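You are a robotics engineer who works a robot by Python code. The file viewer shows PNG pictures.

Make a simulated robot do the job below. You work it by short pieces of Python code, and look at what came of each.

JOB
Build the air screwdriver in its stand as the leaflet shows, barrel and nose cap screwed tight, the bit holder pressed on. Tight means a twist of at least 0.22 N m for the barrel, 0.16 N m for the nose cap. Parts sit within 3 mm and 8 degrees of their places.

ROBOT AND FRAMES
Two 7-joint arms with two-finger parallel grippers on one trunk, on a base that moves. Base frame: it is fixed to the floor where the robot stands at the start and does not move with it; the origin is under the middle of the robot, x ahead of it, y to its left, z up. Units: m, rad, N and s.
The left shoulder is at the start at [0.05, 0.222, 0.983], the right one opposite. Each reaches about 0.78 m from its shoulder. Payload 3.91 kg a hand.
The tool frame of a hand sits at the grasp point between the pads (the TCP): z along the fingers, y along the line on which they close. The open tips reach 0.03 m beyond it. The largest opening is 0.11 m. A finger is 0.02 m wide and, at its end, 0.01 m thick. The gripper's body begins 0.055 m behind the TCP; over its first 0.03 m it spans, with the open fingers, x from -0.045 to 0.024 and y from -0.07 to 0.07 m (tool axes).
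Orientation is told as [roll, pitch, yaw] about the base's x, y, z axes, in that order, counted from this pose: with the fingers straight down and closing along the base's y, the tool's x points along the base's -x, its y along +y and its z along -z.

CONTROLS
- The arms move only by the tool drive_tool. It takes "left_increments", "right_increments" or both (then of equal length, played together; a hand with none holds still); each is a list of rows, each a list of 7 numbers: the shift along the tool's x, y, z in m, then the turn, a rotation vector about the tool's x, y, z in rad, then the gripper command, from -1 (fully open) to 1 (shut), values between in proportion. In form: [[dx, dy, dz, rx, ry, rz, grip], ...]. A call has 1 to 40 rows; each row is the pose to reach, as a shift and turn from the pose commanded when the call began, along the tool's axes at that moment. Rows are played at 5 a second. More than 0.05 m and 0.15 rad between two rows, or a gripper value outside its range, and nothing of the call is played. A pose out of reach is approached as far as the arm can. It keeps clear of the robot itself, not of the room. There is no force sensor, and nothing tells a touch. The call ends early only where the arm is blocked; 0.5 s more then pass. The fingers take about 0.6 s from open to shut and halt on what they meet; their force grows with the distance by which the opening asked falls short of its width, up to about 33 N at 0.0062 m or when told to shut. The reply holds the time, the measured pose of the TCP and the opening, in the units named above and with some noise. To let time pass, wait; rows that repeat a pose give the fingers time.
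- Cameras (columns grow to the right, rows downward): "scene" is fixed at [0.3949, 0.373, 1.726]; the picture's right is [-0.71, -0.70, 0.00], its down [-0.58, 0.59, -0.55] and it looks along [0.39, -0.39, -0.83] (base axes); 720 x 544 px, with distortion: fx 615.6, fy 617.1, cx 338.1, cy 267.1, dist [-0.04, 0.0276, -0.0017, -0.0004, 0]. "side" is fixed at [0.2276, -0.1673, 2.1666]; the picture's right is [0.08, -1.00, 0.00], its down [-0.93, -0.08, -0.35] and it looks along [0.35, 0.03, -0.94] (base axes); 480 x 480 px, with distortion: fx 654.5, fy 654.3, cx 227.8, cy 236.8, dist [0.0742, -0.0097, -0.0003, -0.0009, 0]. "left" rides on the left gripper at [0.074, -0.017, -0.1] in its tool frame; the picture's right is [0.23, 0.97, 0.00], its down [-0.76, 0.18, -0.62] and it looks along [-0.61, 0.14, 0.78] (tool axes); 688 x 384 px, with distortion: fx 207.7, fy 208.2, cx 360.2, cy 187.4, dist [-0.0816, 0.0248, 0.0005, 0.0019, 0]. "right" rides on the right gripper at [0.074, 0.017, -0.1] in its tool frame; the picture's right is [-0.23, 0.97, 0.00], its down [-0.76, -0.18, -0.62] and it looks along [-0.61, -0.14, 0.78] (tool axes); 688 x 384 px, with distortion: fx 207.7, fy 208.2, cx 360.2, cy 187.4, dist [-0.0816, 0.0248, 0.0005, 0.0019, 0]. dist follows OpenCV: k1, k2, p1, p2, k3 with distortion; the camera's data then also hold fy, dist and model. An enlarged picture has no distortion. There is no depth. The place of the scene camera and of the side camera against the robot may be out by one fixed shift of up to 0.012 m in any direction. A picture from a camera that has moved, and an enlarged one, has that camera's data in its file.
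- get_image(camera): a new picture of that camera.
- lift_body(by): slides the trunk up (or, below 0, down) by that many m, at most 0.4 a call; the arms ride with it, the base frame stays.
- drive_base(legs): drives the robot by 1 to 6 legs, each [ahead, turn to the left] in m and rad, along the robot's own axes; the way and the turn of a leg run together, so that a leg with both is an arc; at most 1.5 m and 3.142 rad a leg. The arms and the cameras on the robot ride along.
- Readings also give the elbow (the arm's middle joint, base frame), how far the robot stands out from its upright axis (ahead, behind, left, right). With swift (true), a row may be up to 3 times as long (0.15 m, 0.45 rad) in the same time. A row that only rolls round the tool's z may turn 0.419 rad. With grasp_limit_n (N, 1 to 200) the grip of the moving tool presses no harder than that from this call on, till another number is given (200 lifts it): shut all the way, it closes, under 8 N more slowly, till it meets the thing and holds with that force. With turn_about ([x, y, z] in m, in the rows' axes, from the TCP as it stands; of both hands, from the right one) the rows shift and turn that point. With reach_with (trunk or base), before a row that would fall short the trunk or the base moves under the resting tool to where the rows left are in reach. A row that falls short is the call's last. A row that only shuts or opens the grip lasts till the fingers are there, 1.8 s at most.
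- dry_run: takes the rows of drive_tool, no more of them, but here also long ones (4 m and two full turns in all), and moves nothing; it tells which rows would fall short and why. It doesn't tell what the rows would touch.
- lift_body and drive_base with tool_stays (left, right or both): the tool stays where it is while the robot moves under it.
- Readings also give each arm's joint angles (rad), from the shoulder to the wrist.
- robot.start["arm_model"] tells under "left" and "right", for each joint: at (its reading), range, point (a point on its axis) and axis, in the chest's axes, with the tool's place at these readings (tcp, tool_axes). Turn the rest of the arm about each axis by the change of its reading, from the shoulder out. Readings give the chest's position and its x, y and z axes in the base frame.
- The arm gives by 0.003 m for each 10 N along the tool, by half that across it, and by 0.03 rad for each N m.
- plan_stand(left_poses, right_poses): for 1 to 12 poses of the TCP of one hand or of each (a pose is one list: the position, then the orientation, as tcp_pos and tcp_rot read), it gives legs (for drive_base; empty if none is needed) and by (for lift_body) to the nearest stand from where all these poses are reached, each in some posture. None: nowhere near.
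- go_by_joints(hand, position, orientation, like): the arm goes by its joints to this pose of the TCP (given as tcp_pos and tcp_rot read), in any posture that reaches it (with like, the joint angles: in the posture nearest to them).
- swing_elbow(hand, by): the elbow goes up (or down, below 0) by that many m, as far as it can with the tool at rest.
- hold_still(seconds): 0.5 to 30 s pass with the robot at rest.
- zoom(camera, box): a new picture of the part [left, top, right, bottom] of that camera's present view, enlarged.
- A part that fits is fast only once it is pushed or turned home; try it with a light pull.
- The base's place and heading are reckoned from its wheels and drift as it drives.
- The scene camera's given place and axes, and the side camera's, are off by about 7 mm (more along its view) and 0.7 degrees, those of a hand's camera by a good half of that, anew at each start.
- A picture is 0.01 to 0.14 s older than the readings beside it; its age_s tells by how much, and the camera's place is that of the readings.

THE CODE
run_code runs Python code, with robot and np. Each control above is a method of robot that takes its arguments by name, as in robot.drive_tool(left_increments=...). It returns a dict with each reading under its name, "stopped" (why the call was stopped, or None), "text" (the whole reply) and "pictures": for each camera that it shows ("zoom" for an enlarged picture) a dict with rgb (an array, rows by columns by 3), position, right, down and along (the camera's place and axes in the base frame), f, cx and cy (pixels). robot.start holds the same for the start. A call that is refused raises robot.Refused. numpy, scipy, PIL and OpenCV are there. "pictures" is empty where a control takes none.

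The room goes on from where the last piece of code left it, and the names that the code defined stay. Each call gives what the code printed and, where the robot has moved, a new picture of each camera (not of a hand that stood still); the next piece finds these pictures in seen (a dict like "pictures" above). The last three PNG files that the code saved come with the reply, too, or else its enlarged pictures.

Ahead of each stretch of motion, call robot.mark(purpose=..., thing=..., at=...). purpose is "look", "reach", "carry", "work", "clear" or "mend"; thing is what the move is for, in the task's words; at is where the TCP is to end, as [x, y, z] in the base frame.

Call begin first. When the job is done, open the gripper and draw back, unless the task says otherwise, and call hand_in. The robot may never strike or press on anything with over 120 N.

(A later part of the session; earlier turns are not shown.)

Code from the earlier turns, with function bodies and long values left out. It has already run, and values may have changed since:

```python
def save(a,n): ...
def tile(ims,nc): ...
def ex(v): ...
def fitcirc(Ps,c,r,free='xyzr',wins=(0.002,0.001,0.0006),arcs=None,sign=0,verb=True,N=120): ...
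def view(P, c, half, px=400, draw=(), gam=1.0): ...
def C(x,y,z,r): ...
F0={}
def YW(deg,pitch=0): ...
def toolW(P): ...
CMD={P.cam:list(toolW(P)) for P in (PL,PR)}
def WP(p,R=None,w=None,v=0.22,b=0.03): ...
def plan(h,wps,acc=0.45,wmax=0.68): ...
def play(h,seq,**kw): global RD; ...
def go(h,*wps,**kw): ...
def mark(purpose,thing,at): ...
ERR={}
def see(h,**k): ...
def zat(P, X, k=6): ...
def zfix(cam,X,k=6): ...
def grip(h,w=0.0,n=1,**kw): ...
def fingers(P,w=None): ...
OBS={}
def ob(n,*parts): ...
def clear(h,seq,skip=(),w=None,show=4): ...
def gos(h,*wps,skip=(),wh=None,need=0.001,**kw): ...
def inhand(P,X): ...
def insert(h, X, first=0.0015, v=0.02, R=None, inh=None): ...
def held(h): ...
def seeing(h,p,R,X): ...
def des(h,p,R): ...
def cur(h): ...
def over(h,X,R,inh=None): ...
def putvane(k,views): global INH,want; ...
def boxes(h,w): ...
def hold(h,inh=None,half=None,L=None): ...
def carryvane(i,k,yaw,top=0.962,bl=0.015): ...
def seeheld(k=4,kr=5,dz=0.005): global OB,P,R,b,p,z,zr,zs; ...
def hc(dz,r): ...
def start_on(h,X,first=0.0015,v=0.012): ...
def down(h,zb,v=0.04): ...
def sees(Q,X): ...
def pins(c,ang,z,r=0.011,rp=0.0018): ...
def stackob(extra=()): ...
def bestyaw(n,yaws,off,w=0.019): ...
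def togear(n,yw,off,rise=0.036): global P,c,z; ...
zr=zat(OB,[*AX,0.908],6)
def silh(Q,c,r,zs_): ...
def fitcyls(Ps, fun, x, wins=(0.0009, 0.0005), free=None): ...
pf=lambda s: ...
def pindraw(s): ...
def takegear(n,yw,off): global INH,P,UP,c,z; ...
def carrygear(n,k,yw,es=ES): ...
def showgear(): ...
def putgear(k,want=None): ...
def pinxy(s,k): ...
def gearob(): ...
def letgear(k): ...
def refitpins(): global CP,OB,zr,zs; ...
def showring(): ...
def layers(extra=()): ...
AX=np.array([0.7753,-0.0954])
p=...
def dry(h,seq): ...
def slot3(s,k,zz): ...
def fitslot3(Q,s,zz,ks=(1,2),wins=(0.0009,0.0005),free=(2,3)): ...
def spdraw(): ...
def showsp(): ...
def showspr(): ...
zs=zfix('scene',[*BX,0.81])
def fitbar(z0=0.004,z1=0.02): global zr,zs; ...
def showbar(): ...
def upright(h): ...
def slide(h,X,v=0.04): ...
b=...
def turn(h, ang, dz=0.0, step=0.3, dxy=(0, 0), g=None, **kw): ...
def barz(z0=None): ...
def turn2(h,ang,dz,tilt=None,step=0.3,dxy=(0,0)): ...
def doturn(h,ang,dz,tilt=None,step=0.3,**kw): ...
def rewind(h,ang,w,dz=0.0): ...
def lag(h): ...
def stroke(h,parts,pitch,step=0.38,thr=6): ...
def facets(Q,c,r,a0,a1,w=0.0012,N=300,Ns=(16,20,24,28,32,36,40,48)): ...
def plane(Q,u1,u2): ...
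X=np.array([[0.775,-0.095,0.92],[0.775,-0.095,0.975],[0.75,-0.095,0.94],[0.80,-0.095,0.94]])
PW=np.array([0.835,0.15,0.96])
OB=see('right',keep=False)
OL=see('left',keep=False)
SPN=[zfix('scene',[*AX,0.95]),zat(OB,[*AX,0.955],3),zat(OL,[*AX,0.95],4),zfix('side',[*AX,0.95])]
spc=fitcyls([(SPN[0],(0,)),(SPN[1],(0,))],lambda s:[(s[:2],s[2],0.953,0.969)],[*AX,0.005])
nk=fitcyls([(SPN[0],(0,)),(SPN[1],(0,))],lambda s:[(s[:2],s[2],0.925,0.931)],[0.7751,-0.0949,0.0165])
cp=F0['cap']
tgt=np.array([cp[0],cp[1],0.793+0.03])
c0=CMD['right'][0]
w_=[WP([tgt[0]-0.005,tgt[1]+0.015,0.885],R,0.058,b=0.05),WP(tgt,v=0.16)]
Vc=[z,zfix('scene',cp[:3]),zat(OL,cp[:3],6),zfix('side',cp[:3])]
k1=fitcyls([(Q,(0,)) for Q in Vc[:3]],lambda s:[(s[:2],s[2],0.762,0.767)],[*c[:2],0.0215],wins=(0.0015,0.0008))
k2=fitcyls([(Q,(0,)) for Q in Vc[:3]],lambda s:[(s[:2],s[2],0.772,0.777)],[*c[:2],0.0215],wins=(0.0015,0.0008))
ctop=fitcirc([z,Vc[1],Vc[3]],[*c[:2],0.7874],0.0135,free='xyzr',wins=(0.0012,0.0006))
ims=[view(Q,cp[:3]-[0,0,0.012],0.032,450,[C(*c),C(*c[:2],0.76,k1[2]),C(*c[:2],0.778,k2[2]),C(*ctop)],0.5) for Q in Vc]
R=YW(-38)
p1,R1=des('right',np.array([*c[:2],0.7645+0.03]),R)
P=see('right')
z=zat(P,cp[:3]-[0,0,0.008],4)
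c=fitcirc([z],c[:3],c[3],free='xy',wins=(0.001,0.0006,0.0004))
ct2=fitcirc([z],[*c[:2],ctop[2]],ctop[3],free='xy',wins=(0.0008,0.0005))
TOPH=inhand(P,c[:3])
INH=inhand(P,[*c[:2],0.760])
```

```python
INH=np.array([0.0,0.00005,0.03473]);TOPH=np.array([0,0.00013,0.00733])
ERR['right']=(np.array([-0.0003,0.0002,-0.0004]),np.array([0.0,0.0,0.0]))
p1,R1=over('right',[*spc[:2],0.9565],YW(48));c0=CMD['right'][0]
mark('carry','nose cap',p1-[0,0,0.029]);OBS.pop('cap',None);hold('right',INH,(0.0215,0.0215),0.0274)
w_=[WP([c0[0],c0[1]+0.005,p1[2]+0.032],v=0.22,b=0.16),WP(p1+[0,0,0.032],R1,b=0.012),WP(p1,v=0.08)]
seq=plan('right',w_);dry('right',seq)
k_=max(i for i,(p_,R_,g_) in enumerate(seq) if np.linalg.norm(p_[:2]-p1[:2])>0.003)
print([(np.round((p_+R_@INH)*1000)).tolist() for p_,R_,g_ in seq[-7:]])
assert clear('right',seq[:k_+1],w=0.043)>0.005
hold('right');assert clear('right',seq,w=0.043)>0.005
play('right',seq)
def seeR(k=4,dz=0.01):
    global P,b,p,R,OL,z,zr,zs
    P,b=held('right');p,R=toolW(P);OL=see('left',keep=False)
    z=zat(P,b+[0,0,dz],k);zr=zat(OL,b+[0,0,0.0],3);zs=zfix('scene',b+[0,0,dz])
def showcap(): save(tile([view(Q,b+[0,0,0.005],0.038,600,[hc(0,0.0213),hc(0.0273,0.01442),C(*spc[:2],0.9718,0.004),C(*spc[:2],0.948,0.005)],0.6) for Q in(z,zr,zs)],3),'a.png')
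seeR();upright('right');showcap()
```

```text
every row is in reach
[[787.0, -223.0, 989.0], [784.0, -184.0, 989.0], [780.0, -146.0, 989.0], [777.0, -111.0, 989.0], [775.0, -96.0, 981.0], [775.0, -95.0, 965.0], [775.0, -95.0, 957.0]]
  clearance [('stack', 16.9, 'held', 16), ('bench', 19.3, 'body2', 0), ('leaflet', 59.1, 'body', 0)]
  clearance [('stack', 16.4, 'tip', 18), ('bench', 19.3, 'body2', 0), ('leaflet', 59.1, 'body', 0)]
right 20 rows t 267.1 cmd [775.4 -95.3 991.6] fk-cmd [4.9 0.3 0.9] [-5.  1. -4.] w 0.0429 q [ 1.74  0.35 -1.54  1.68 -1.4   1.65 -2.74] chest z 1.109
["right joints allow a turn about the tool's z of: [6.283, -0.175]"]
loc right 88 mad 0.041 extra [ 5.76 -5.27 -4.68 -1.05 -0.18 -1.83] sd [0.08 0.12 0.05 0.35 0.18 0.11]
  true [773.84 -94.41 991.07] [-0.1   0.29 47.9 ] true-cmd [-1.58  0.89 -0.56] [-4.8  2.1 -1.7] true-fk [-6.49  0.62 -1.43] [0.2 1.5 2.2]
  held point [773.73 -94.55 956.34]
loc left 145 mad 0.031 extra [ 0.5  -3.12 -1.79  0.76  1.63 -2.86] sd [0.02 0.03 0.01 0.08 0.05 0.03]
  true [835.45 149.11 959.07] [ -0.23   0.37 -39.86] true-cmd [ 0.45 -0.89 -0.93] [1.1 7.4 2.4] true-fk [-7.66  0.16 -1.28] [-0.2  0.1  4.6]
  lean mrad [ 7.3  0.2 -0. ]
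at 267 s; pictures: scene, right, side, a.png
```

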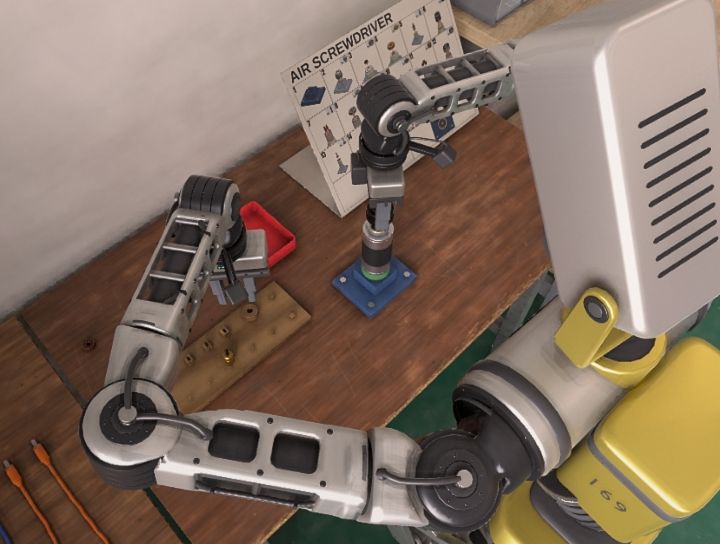

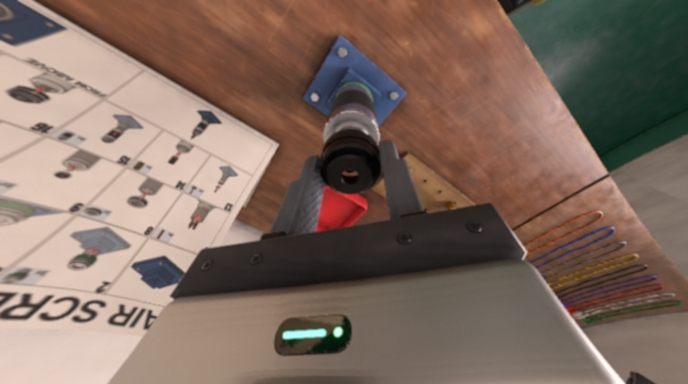

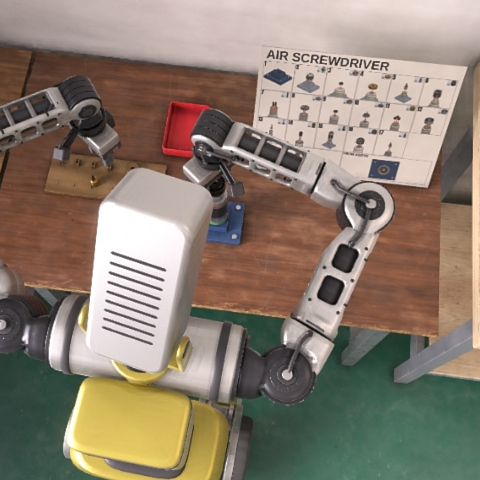

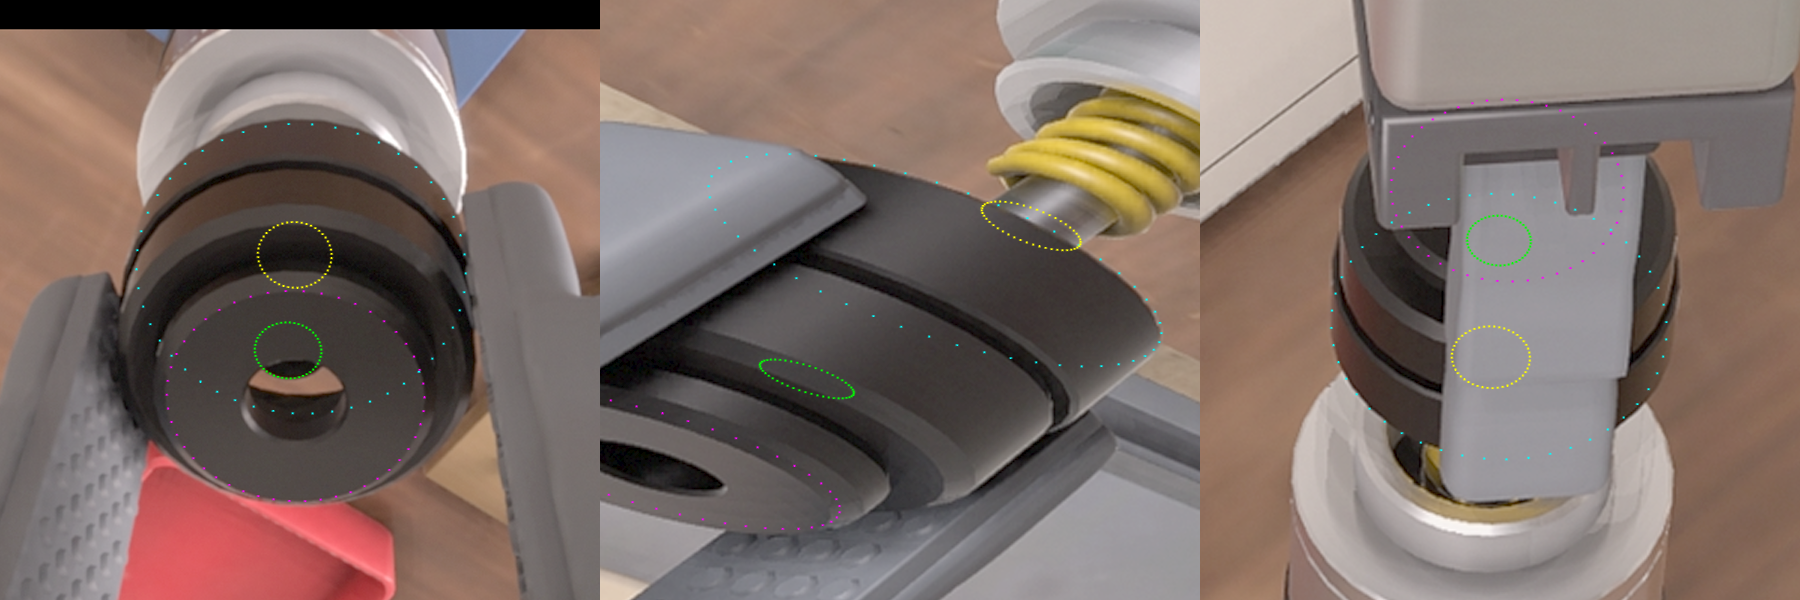

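```python
k1=fitcyls([(zs,(0,))],lambda s:[(s[:2],s[2],b[2]+0.002,b[2]+0.008)],[*b[:2],0.0215],wins=(0.0012,0.0007),free=(0,2))
Rn=upright('right');e0=ERR['right'][0][2]
insert('right',[spc[0],spc[1]+0.0001,0.9465],first=0.002,v=0.015,R=Rn)
seeR();d=ERR['right'][0][2]-e0;print('held back',d*1000);upright('right');showcap()
```

```text
cyl [774.12 -94.55  20.81] mad 0.256 28
  lean mrad [ 7.3  0.2 -0. ]
right 4 rows t 268.2 cmd [776.8 -96.  981.8] fk-cmd [5.8 0.7 0.9] [ 0.  1. -2.] w 0.0429 q [ 1.72  0.36 -1.55  1.69 -1.42  1.62 -2.75] chest z 1.109
["right joints allow a turn about the tool's z of: [6.283, -0.175]"]
loc right 88 mad 0.042 extra [ 6.24 -5.05 -5.09 -2.09 -0.07 -1.15] sd [0.07 0.09 0.04 0.27 0.15 0.09]
  true [776.45 -94.96 981.82] [ 0.39 -0.21 47.89] true-cmd [-0.32  1.01  0.02] [-0.   2.5 -1.9] true-fk [-6.14  0.27 -0.9 ] [-0.5  1.7  0.2]
  held point [776.32 -94.67 947.09]
loc left 142 mad 0.033 extra [ 0.48 -3.12 -1.84  0.63  1.65 -2.89] sd [0.03 0.03 0.01 0.09 0.05 0.03]
  true [835.57 149.2  959.24] [ -0.22   0.34 -39.85] true-cmd [ 0.57 -0.8  -0.76] [0.8 7.  2.6] true-fk [-7.53  0.25 -1.06] [-0.5 -0.4  4.9]
held back 0.5868867463160177
  lean mrad [-4.8 -0.4  0. ]
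at 268 s; pictures: scene, right, side, a.png
```

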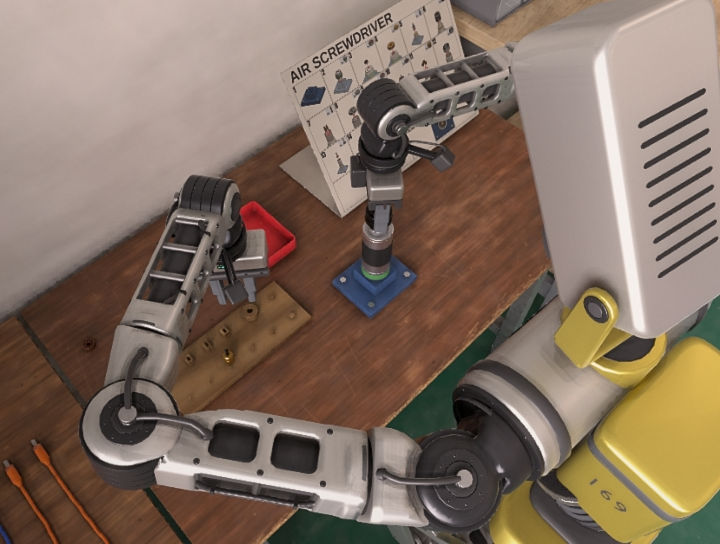

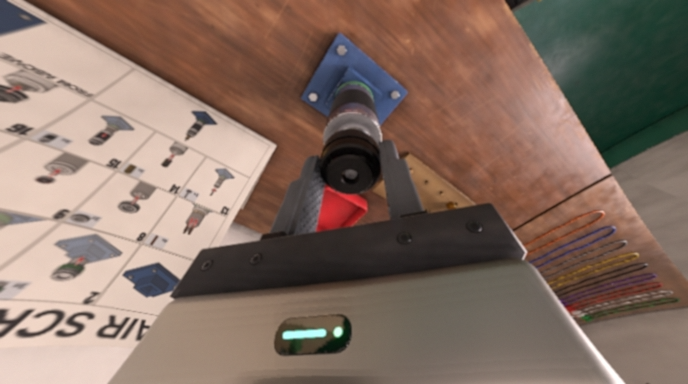

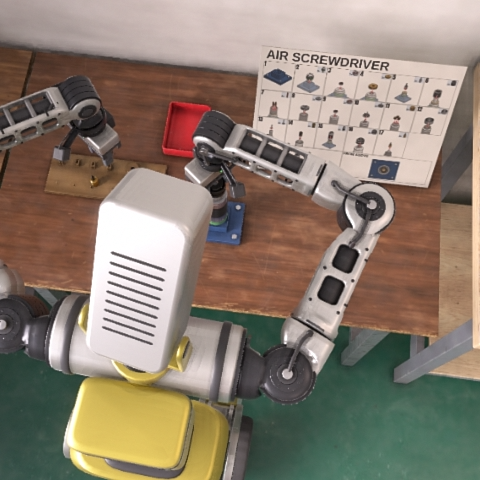

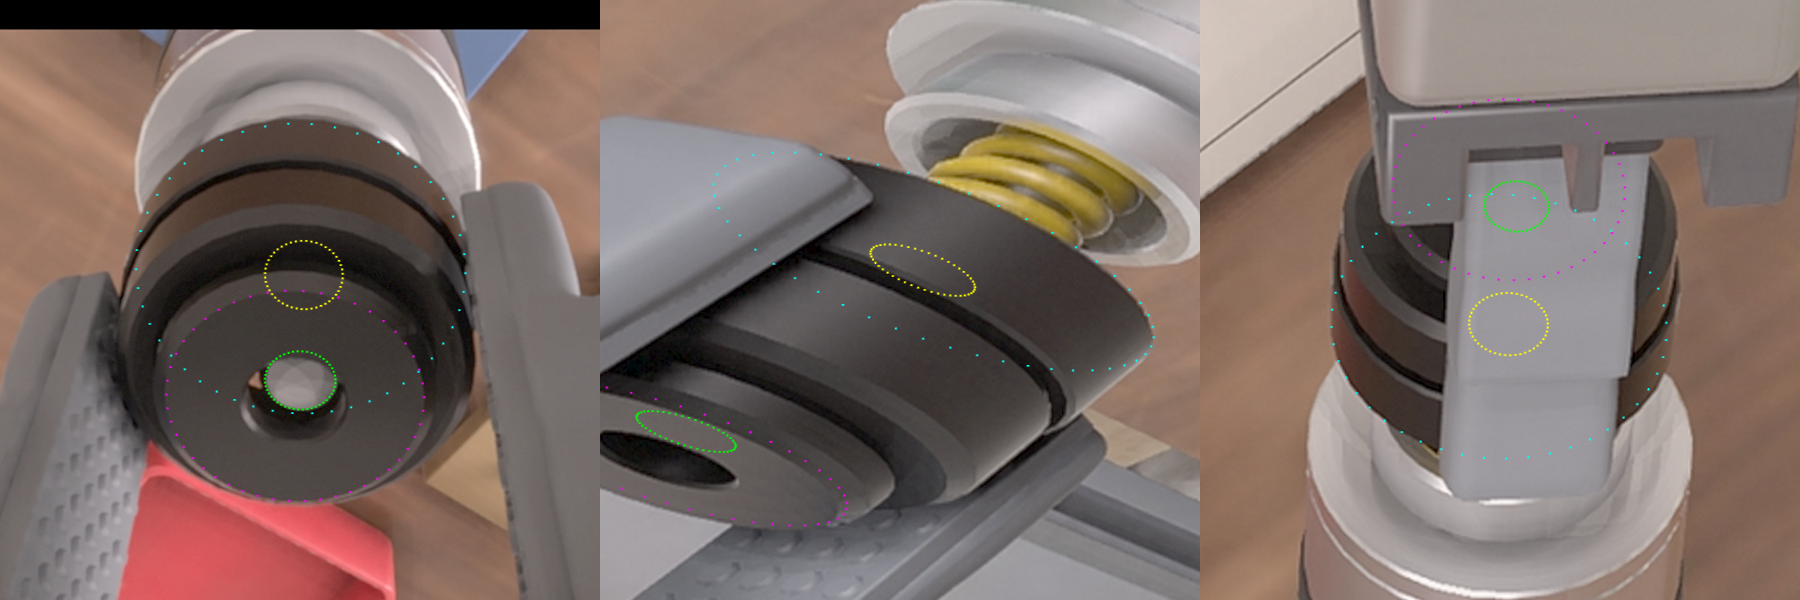

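```python
e0=ERR['right'][0][2]
ok=start_on('right',[spc[0]+0.0004,spc[1]+0.0001,0.9425],first=0.0005,v=0.012)
if ok:
    b=held('right')[1];d_=(np.array([0.7750,-0.0948])-b[:2]).clip(-0.001,0.001)*0.6
    ok=slide('right',[*(b[:2]+d_),0.9345],0.03)
seeR();upright('right');showcap();print(ok)
```

```text
right 3 rows t 269.3 cmd [775.9 -96.3 977.2] fk-cmd [5.5 0.8 0.4] [ 1.  0. -4.] w 0.0429 q [ 1.71  0.36 -1.55  1.7  -1.43  1.61 -2.74] chest z 1.109
["right joints allow a turn about the tool's z of: [6.283, -0.175]"]
loc right 109 mad 0.042 extra [ 6.5  -4.59 -4.46  0.22 -1.68 -1.32] sd [0.04 0.05 0.02 0.15 0.1  0.07]
  true [775.17 -95.21 976.29] [ 0.41 -0.19 47.9 ] true-cmd [-0.76  1.05 -0.91] [ 0.   2.9 -1.7] true-fk [-6.26  0.28 -1.33] [-1.5  2.5  2.6]
  held point [775.03 -94.93 941.57]
  held back by -0.93
loc right 109 mad 0.048 extra [ 6.5  -4.6  -4.47  0.16 -1.67 -1.32] sd [0.05 0.06 0.03 0.17 0.11 0.07]
  true [775.16 -95.22 976.29] [ 0.41 -0.2  47.9 ] true-cmd [-0.76  1.04 -0.91] [ 0.1  2.8 -1.7] true-fk [-6.27  0.28 -1.33] [-1.4  2.5  2.6]
  held point [775.02 -94.93 941.57]
right 2 rows t 270.0 cmd [775.9 -96.2 970.1] fk-cmd [ 5.5 -0.   0.2] [-0.  2. -4.] w 0.0429 q [ 1.7   0.37 -1.56  1.7  -1.44  1.6  -2.74] chest z 1.109
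["right joints allow a turn about the tool's z of: [6.283, -0.175]"]
loc right 91 mad 0.039 extra [ 5.59 -4.48 -5.27 -0.45 -0.99 -0.94] sd [0.05 0.06 0.03 0.19 0.11 0.07]
  true [775.36 -95.21 969.64] [ 0.38 -0.24 47.88] true-cmd [-0.55  0.97 -0.5 ] [ 0.2  2.  -2. ] true-fk [-6.09  0.98 -0.68] [0.3 0.1 2. ]
  held point [775.25 -94.91 934.91]
  held back 0.41
loc right 93 mad 0.043 extra [ 5.59 -4.5  -5.27 -0.48 -0.98 -0.95] sd [0.05 0.07 0.03 0.2  0.12 0.08]
  true [775.35 -95.21 969.63] [ 0.38 -0.24 47.88] true-cmd [-0.56  0.97 -0.51] [ 0.3  2.  -2. ] true-fk [-6.1   0.97 -0.68] [0.3 0.1 2.1]
  held point [775.24 -94.91 934.9 ]
loc left 143 mad 0.034 extra [ 0.52 -3.13 -1.83  0.69  1.64 -2.84] sd [0.03 0.03 0.01 0.09 0.05 0.03]
  true [835.58 149.14 959.22] [ -0.22   0.34 -39.86] true-cmd [ 0.58 -0.86 -0.78] [0.9 7.1 2.5] true-fk [-7.52  0.19 -1.08] [-0.4 -0.4  4.7]
  lean mrad [-5.1  0.2  0. ]
True
at 270 s; pictures: scene, right, side, a.png
```

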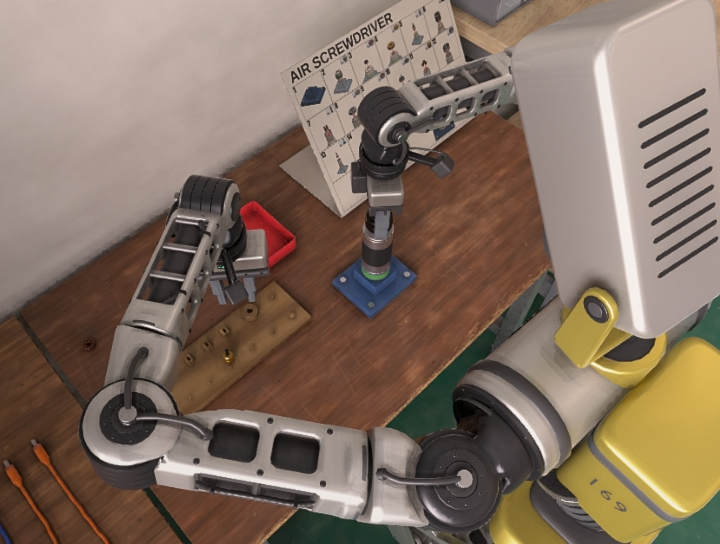

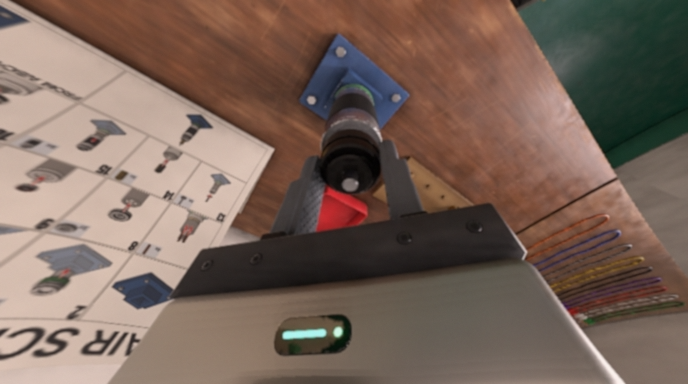

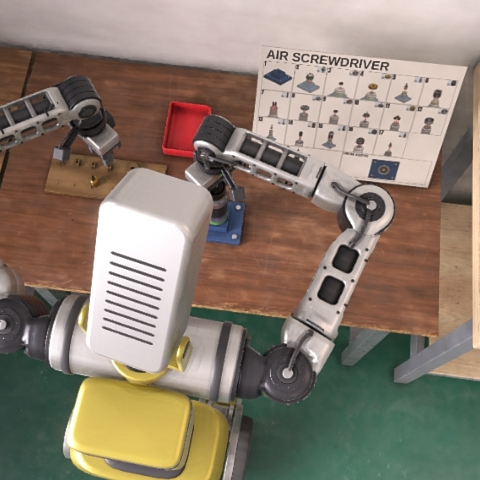

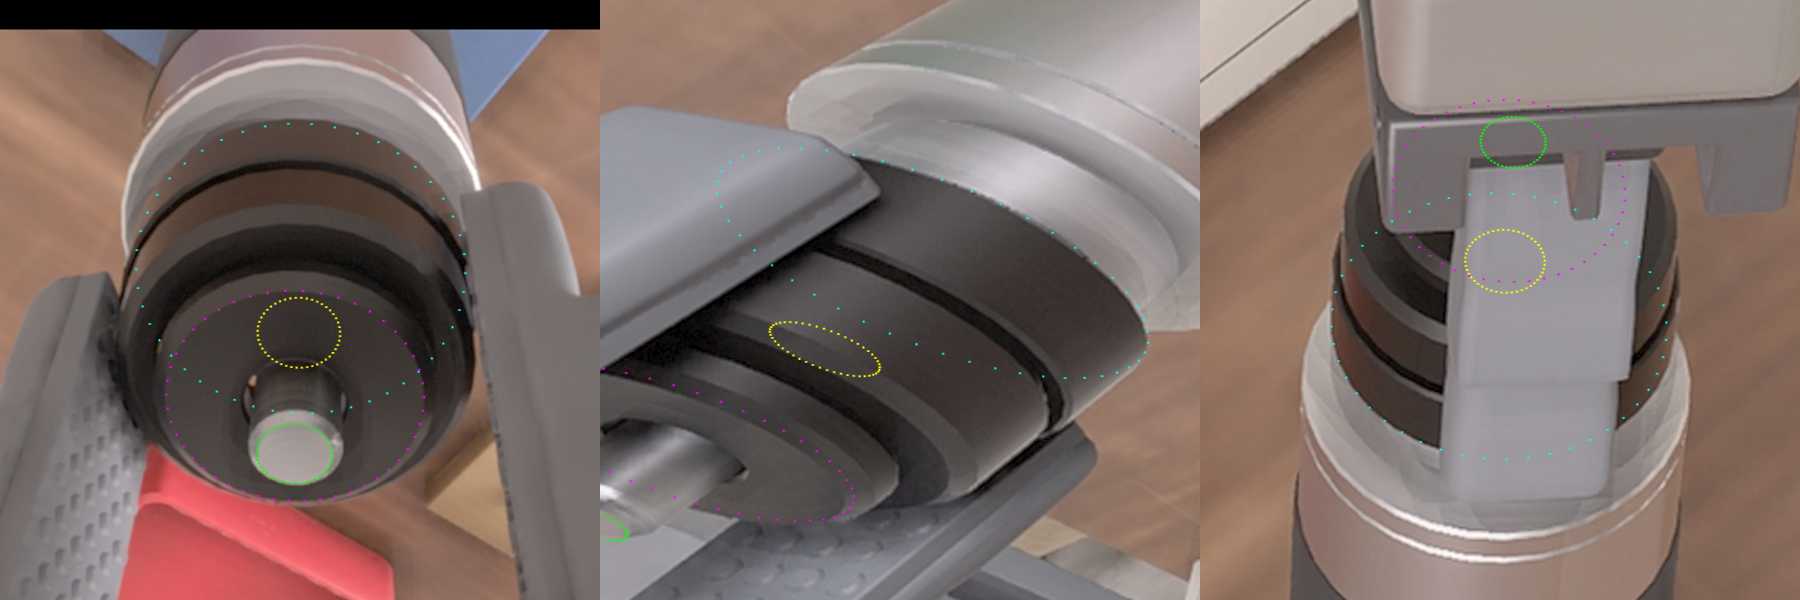

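```python
E0=ERR['right'][0][2];Rn=ex([-0.004,0,0])@cur('right')
for zb in (0.9295,0.926,0.9225):
    c0=CMD['right'][0];t=np.array([c0[0],c0[1],zb+INH[2]-E0]);go('right',WP(t,Rn,v=0.015));P,b=held('right');d=ERR['right'][0][2]-E0;print('  held back',round(d*1000,2))
    if d>0.0009: break
seeR();upright('right');showcap()
```

```text
right 2 rows t 270.9 cmd [775.9 -96.2 964.7] fk-cmd [ 5.8  0.4 -0.6] [ 5.  2. -5.] w 0.0431 q [ 1.69  0.37 -1.57  1.7  -1.45  1.59 -2.74] chest z 1.109
["right joints allow a turn about the tool's z of: [6.283, -0.175]"]
loc right 107 mad 0.049 extra [ 7.11 -5.43 -5.54 -0.44 -0.14 -1.2 ] sd [0.06 0.07 0.03 0.22 0.13 0.09]
  true [775.52 -95.09 963.35] [ 0.37 -0.22 47.89] true-cmd [-0.4   1.09 -1.39] [ 3.9  2.2 -1.9] true-fk [-6.2   0.66 -0.74] [-1.5  0.3  3.4]
  held point [775.4  -94.81 928.62]
  held back -0.88
right 2 rows t 271.5 cmd [775.9 -96.2 961.2] fk-cmd [5.1 0.8 2.3] [ 5.  0. -2.] w 0.0428 q [ 1.69  0.37 -1.57  1.7  -1.45  1.59 -2.74] chest z 1.1092
["right joints allow a turn about the tool's z of: [6.283, -0.175]"]
loc right 107 mad 0.046 extra [ 5.53 -5.51 -5.04 -0.97 -1.85 -0.3 ] sd [0.05 0.06 0.03 0.19 0.12 0.08]
  true [775.37 -95.   963.31] [ 0.31 -0.37 47.92] true-cmd [-0.54  1.17  2.07] [ 5.1 -0.5 -1.5] true-fk [-5.6   0.37 -0.28] [ 0.1 -0.9  1. ]
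  held point [775.34 -94.68 928.58]
  held back 2.58
loc right 107 mad 0.054 extra [ 5.54 -5.51 -5.05 -1.   -1.87 -0.29] sd [0.06 0.08 0.03 0.24 0.14 0.09]
  true [775.37 -95.   963.32] [ 0.31 -0.37 47.91] true-cmd [-0.55  1.17  2.08] [ 5.2 -0.5 -1.5] true-fk [-5.61  0.36 -0.26] [ 0.1 -1.   0.9]
  held point [775.34 -94.68 928.59]
loc left 145 mad 0.032 extra [ 0.42 -4.   -2.85 -0.75  2.68 -1.48] sd [0.03 0.03 0.01 0.09 0.05 0.03]
  true [835.4  149.24 959.42] [ -0.21   0.32 -39.85] true-cmd [ 0.4  -0.76 -0.58] [0.8 6.7 2.6] true-fk [-7.45  0.2  -1.26] [-0.5 -0.3  4.8]
  lean mrad [-6.   2.7  0. ]
at 271 s; pictures: scene, right, side, a.png
```

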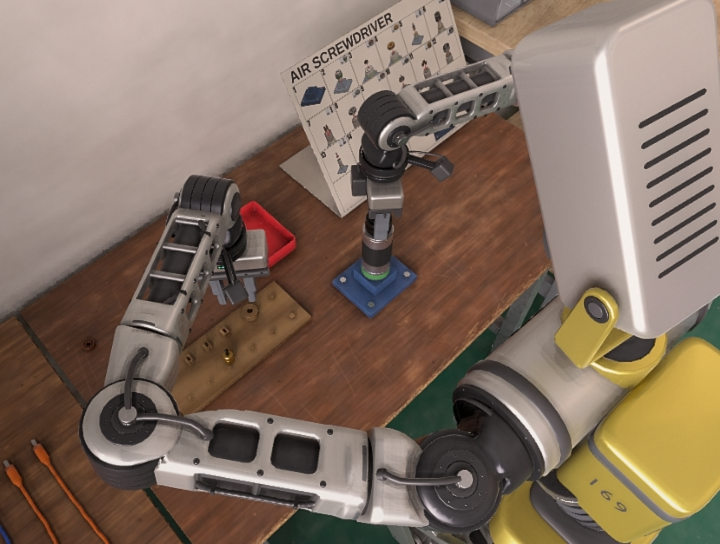

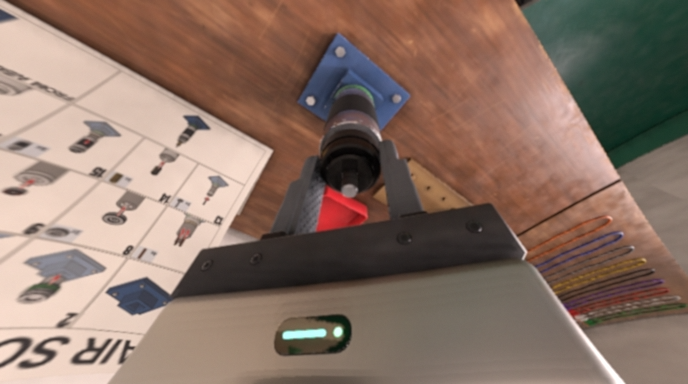

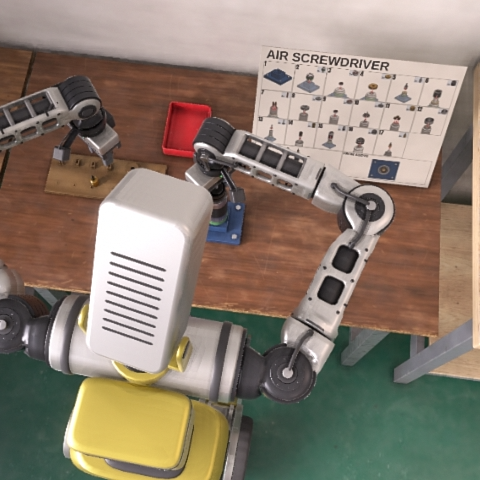

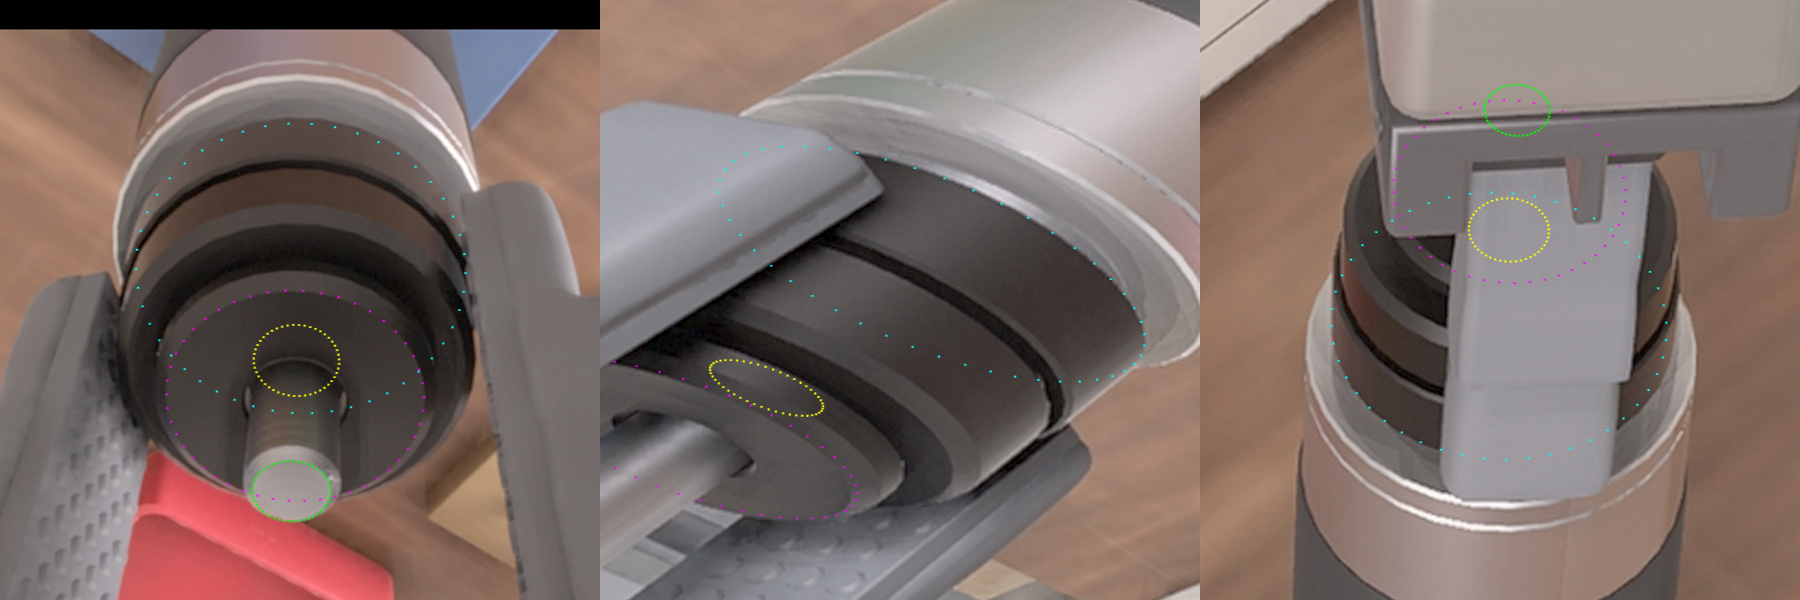

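```python
def capz(z0):
    Zl=zat(OL,[0.775,-0.0949,z0],4)
    c_=fitcirc([Zl],[0.7751,-0.0949,z0],0.0215,free='z',wins=(0.002,0.001,0.0006),arcs=(50,150),verb=False)
    print('  cap foot',(c_[2]*1000).round(2));return c_,Zl
c_,Zl=capz(0.9286);im0=view(Zl,c_[:3],0.03,600,[C(*c_)],0.6)
ob('stack',(775.7,-95.5,760,802,38),(775.1,-94.9,802,923.7,25.3),(775.1,-95.0,917,972,5.1))
clear('right',turn2('right',5.6,-0.002),w=0.043)
mark('work','nose cap',CMD['right'][0]-[0,0,0.002])
doturn('right',2.8,0.0002,step=0.33,tilt=(0,0));print('lag',lag('right'));held('right')
doturn('right',2.8,0.0,step=0.36);print('lag',lag('right'))
seeR();upright('right');c_,Zl=capz(0.9275)
save(tile([im0,view(Zl,c_[:3],0.03,600,[C(*c_)],0.6),view(z,b+[0,0,0.012],0.035,600,[hc(0,0.0213),hc(0.0273,0.01442)],0.6)],3),'a.png')
```

```text
cap foot 928.68
  clearance [('stack', 5.0, 'tip', 18), ('leaflet', 179.9, 'cam', 12), ('bench', 463.3, 'cam', 17)]
right 9 rows t 273.8 cmd [775.9 -96.2 961.4] fk-cmd [2.6 0.4 2.5] [ 1. -2. -2.] w 0.0428 q [ 1.8   0.36 -1.7   1.71 -1.36  1.5   0.05] chest z 1.1066
["right joints allow a turn about the tool's z of: [3.491, -2.967]"]
lag -1.8183096258042057
loc right 101 mad 0.037 extra [-2.26  0.47 -0.02 -3.24 -0.8  -2.3 ] sd [0.08 0.08 0.03 0.24 0.18 0.1 ]
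  true [774.6  -94.98 962.66] [   0.19    0.14 -112.39] true-cmd [-1.31  1.2   1.22] [ 0.9 -4.   0.6] true-fk [-3.87  0.75 -1.29] [-0.1 -1.7  2.4]
  held point [774.79 -94.97 927.93]
right 8 rows t 275.8 cmd [775.9 -96.2 961.4] fk-cmd [ 3.  -0.4  0.1] [ 1. -3. -6.] w 0.0428 q [ 2.    0.31 -1.94  1.71 -1.19  1.31  2.79] chest z 1.1058
["right joints allow a turn about the tool's z of: [0.698, -5.76]"]
lag -5.535033205720637
loc right 86 mad 0.04 extra [ 7.86 -1.49 -1.85  1.72 -1.03 -2.74] sd [0.05 0.06 0.03 0.2  0.13 0.07]
  true [774.79 -94.96 961.75] [-0.19 -0.06 86.89] true-cmd [-1.12  1.22  0.31] [ 0.9 -3.4 -4.4] true-fk [-4.1   1.58  0.25] [-0.1 -0.5  1.1]
  held point [774.86 -94.93 927.02]
loc left 144 mad 0.032 extra [ 0.4  -4.01 -2.9  -0.82  2.69 -1.45] sd [0.03 0.03 0.01 0.09 0.05 0.03]
  true [835.52 149.32 959.23] [ -0.23   0.33 -39.85] true-cmd [ 0.52 -0.68 -0.77] [0.7 7.  2.6] true-fk [-6.27  0.84 -0.23] [-1.   0.   5.1]
  lean mrad [-0.5  6.8  0. ]
  cap foot 927.41
at 276 s; pictures: scene, right, side, a.png
```

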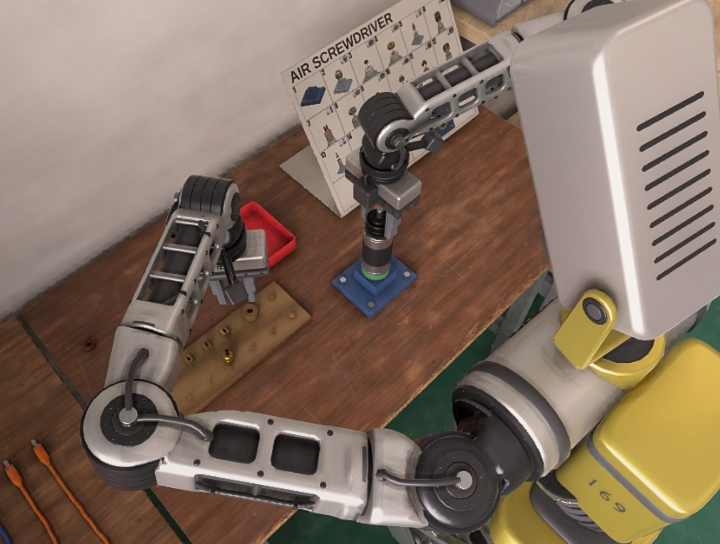

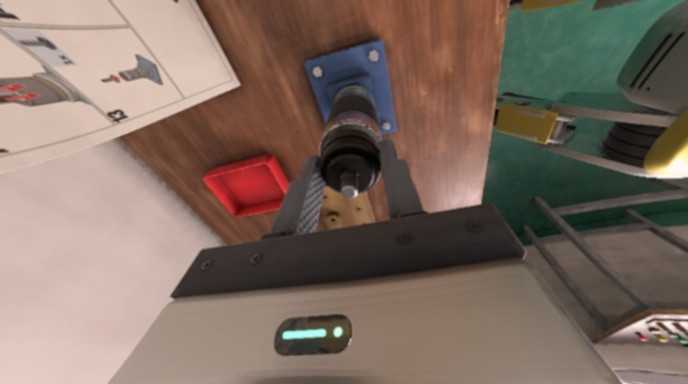

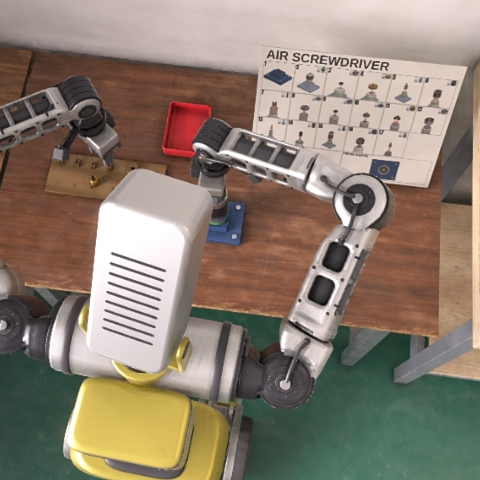

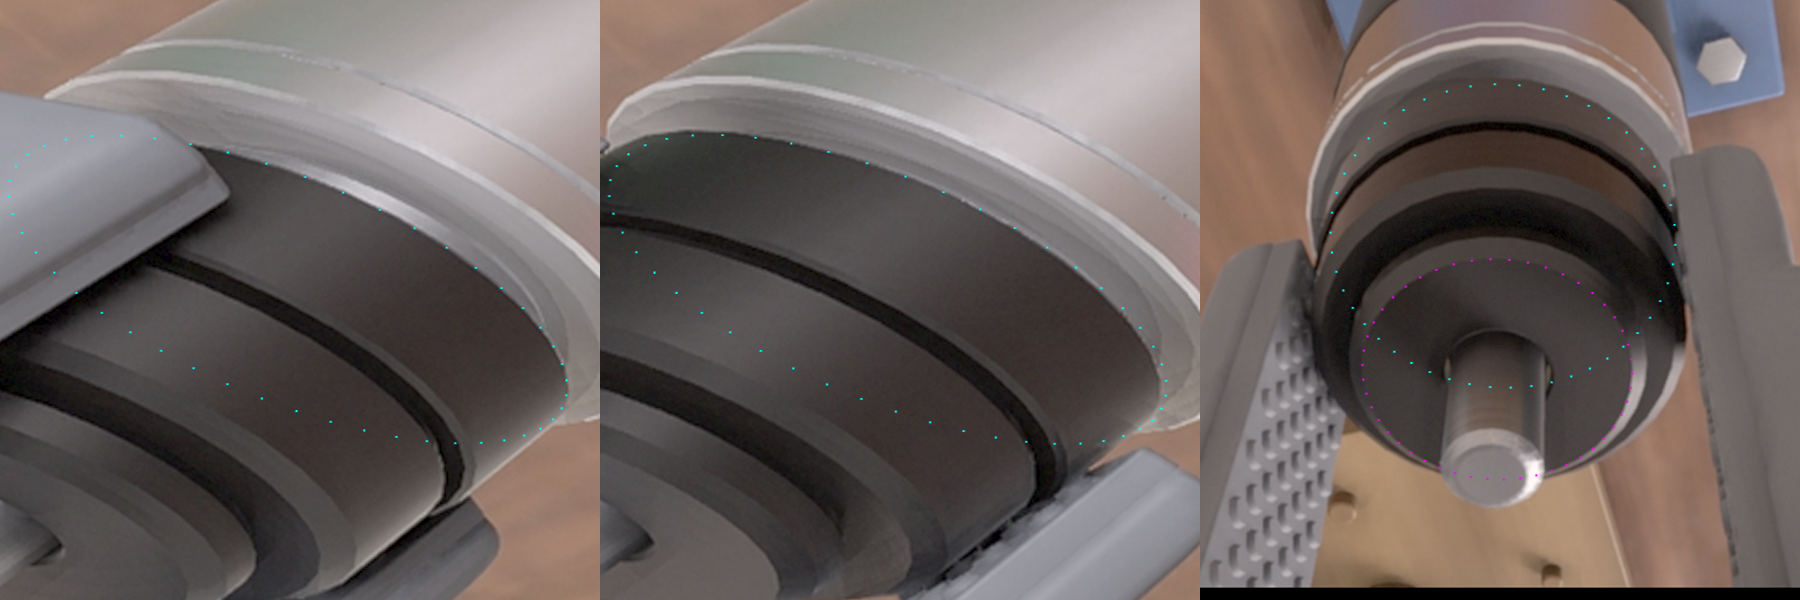

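```python
for k in range(2):
    rewind('right',5.6,0.053,dz=0.0006 if k==0 else 0.0002)
    grip('right',0,grasp_limit_n=20)
    tight=stroke('right',(2.8,2.8),0.0016,thr=5)
    seeR();c_,Zl=capz(c_[2]-0.0013)
    if tight: break
print(tight)
save(tile([view(Zl,c_[:3],0.03,600,[C(*c_)],0.6),view(z,b+[0,0,0.012],0.035,600,[hc(0,0.0213),hc(0.0273,0.01442)],0.6),view(zs,b+[0,0,0.0],0.04,600,[],0.6)],3),'a.png')
```

```text
right 1 rows t 276.4 cmd [775.9 -96.2 962. ] fk-cmd [ 3.1 -0.1 -0.5] [-3.  1. -0.] w 0.0528 q [ 2.    0.31 -1.94  1.7  -1.18  1.31  2.79] chest z 1.1058
["right joints allow a turn about the tool's z of: [0.698, -5.76]"]
right 14 rows t 279.7 cmd [775.9 -96.2 962. ] fk-cmd [4.  0.2 0. ] [ 1. -1.  2.] w 0.0528 q [ 1.69  0.37 -1.57  1.71 -1.45  1.6  -2.74] chest z 1.1055
["right joints allow a turn about the tool's z of: [6.283, -0.175]"]
right 1 rows t 280.4 cmd [775.9 -96.2 962. ] fk-cmd [ 3.9  1.2 -0. ] [ 3. -2. -3.] w 0.0425 q [ 1.69  0.36 -1.57  1.71 -1.45  1.6  -2.74] chest z 1.1055
["right joints allow a turn about the tool's z of: [6.283, -0.175]"]
right 8 rows t 282.4 cmd [775.9 -96.2 961.3] fk-cmd [ 4.   0.4 -0.6] [ 0. -2. -3.] w 0.0425 q [ 1.81  0.36 -1.71  1.7  -1.35  1.49  0.04] chest z 1.1031
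["right joints allow a turn about the tool's z of: [3.491, -2.967]"]
   lag -3.3
right 8 rows t 284.5 cmd [775.9 -96.2 960.6] fk-cmd [ 4.1  0.3 -0.6] [-2.  0. -5.] w 0.0426 q [ 1.98  0.31 -1.92  1.7  -1.2   1.32  2.8 ] chest z 1.1064
["right joints allow a turn about the tool's z of: [0.698, -5.76]"]
   lag -5.2
loc right 85 mad 0.038 extra [ 7.68 -1.13 -2.78 -0.73 -0.16 -1.6 ] sd [0.05 0.06 0.03 0.19 0.13 0.07]
  true [775.35 -95.23 960.24] [ 0.01  0.1  87.01] true-cmd [-0.56  0.95 -0.37] [-1.8  0.3 -2.3] true-fk [-4.69  0.66  0.21] [-0.2 -0.1  2.9]
  held point [775.29 -95.29 925.51]
loc left 143 mad 0.034 extra [ 0.31 -3.97 -2.85 -0.78  2.78 -1.49] sd [0.03 0.03 0.01 0.09 0.05 0.03]
  true [835.66 149.14 959.32] [ -0.22   0.34 -39.84] true-cmd [ 0.66 -0.86 -0.68] [0.9 6.9 2.7] true-fk [-6.28  0.25 -0.61] [-0.   1.5  7.2]
  cap foot 925.83
right 1 rows t 285.0 cmd [775.9 -96.2 960.8] fk-cmd [ 4.3  0.6 -0.7] [ 0. -1. -5.] w 0.0527 q [ 1.98  0.31 -1.92  1.7  -1.2   1.32  2.8 ] chest z 1.1064
["right joints allow a turn about the tool's z of: [0.698, -5.76]"]
right 14 rows t 288.4 cmd [775.9 -96.2 960.8] fk-cmd [ 4.9  1.5 -0. ] [0. 0. 2.] w 0.0527 q [ 1.7   0.36 -1.57  1.7  -1.44  1.6  -2.74] chest z 1.104
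["right joints allow a turn about the tool's z of: [6.283, -0.175]"]
right 1 rows t 289.1 cmd [775.9 -96.2 960.8] fk-cmd [ 3.8  1.2 -0.2] [-0.  1.  5.] w 0.0426 q [ 1.7   0.36 -1.57  1.71 -1.44  1.6  -2.74] chest z 1.104
["right joints allow a turn about the tool's z of: [6.283, -0.175]"]
right 8 rows t 291.3 cmd [775.9 -96.2 960.1] fk-cmd [ 3.8  0.9 -0.5] [ 1.  1. -7.] w 0.0426 q [ 1.78  0.36 -1.69  1.7  -1.38  1.5   0.05] chest z 1.1082
["right joints allow a turn about the tool's z of: [3.491, -2.967]"]
   lag -6.6
right 8 rows t 293.3 cmd [775.9 -96.2 959.4] fk-cmd [ 4.8 -1.   0.8] [-2.  0. -5.] w 0.0426 q [ 1.97  0.32 -1.91  1.7  -1.22  1.33  2.8 ] chest z 1.1081
["right joints allow a turn about the tool's z of: [0.698, -5.76]"]
   lag -4.6
loc right 84 mad 0.041 extra [ 8.7  -2.37 -2.45 -1.64 -1.33 -2.75] sd [0.06 0.07 0.03 0.21 0.13 0.07]
  true [775.27 -95.63 959.3 ] [ 0.01  0.21 87.15] true-cmd [-0.64  0.55 -0.08] [-3.6  0.3  0.1] true-fk [-5.45  1.54 -0.85] [-1.5 -0.1  4.7]
  held point [775.21 -95.76 924.57]
loc left 147 mad 0.032 extra [ 0.33 -4.06 -2.93 -0.85  2.68 -1.45] sd [0.02 0.03 0.01 0.08 0.05 0.03]
  true [835.42 149.02 959.1 ] [ -0.22   0.36 -39.87] true-cmd [ 0.42 -0.98 -0.9 ] [1.1 7.2 2.3] true-fk [-6.54  0.68 -1.78] [-0.1 -0.1  6.8]
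  cap foot 924.51
False
at 293 s; pictures: scene, side, a.png
```

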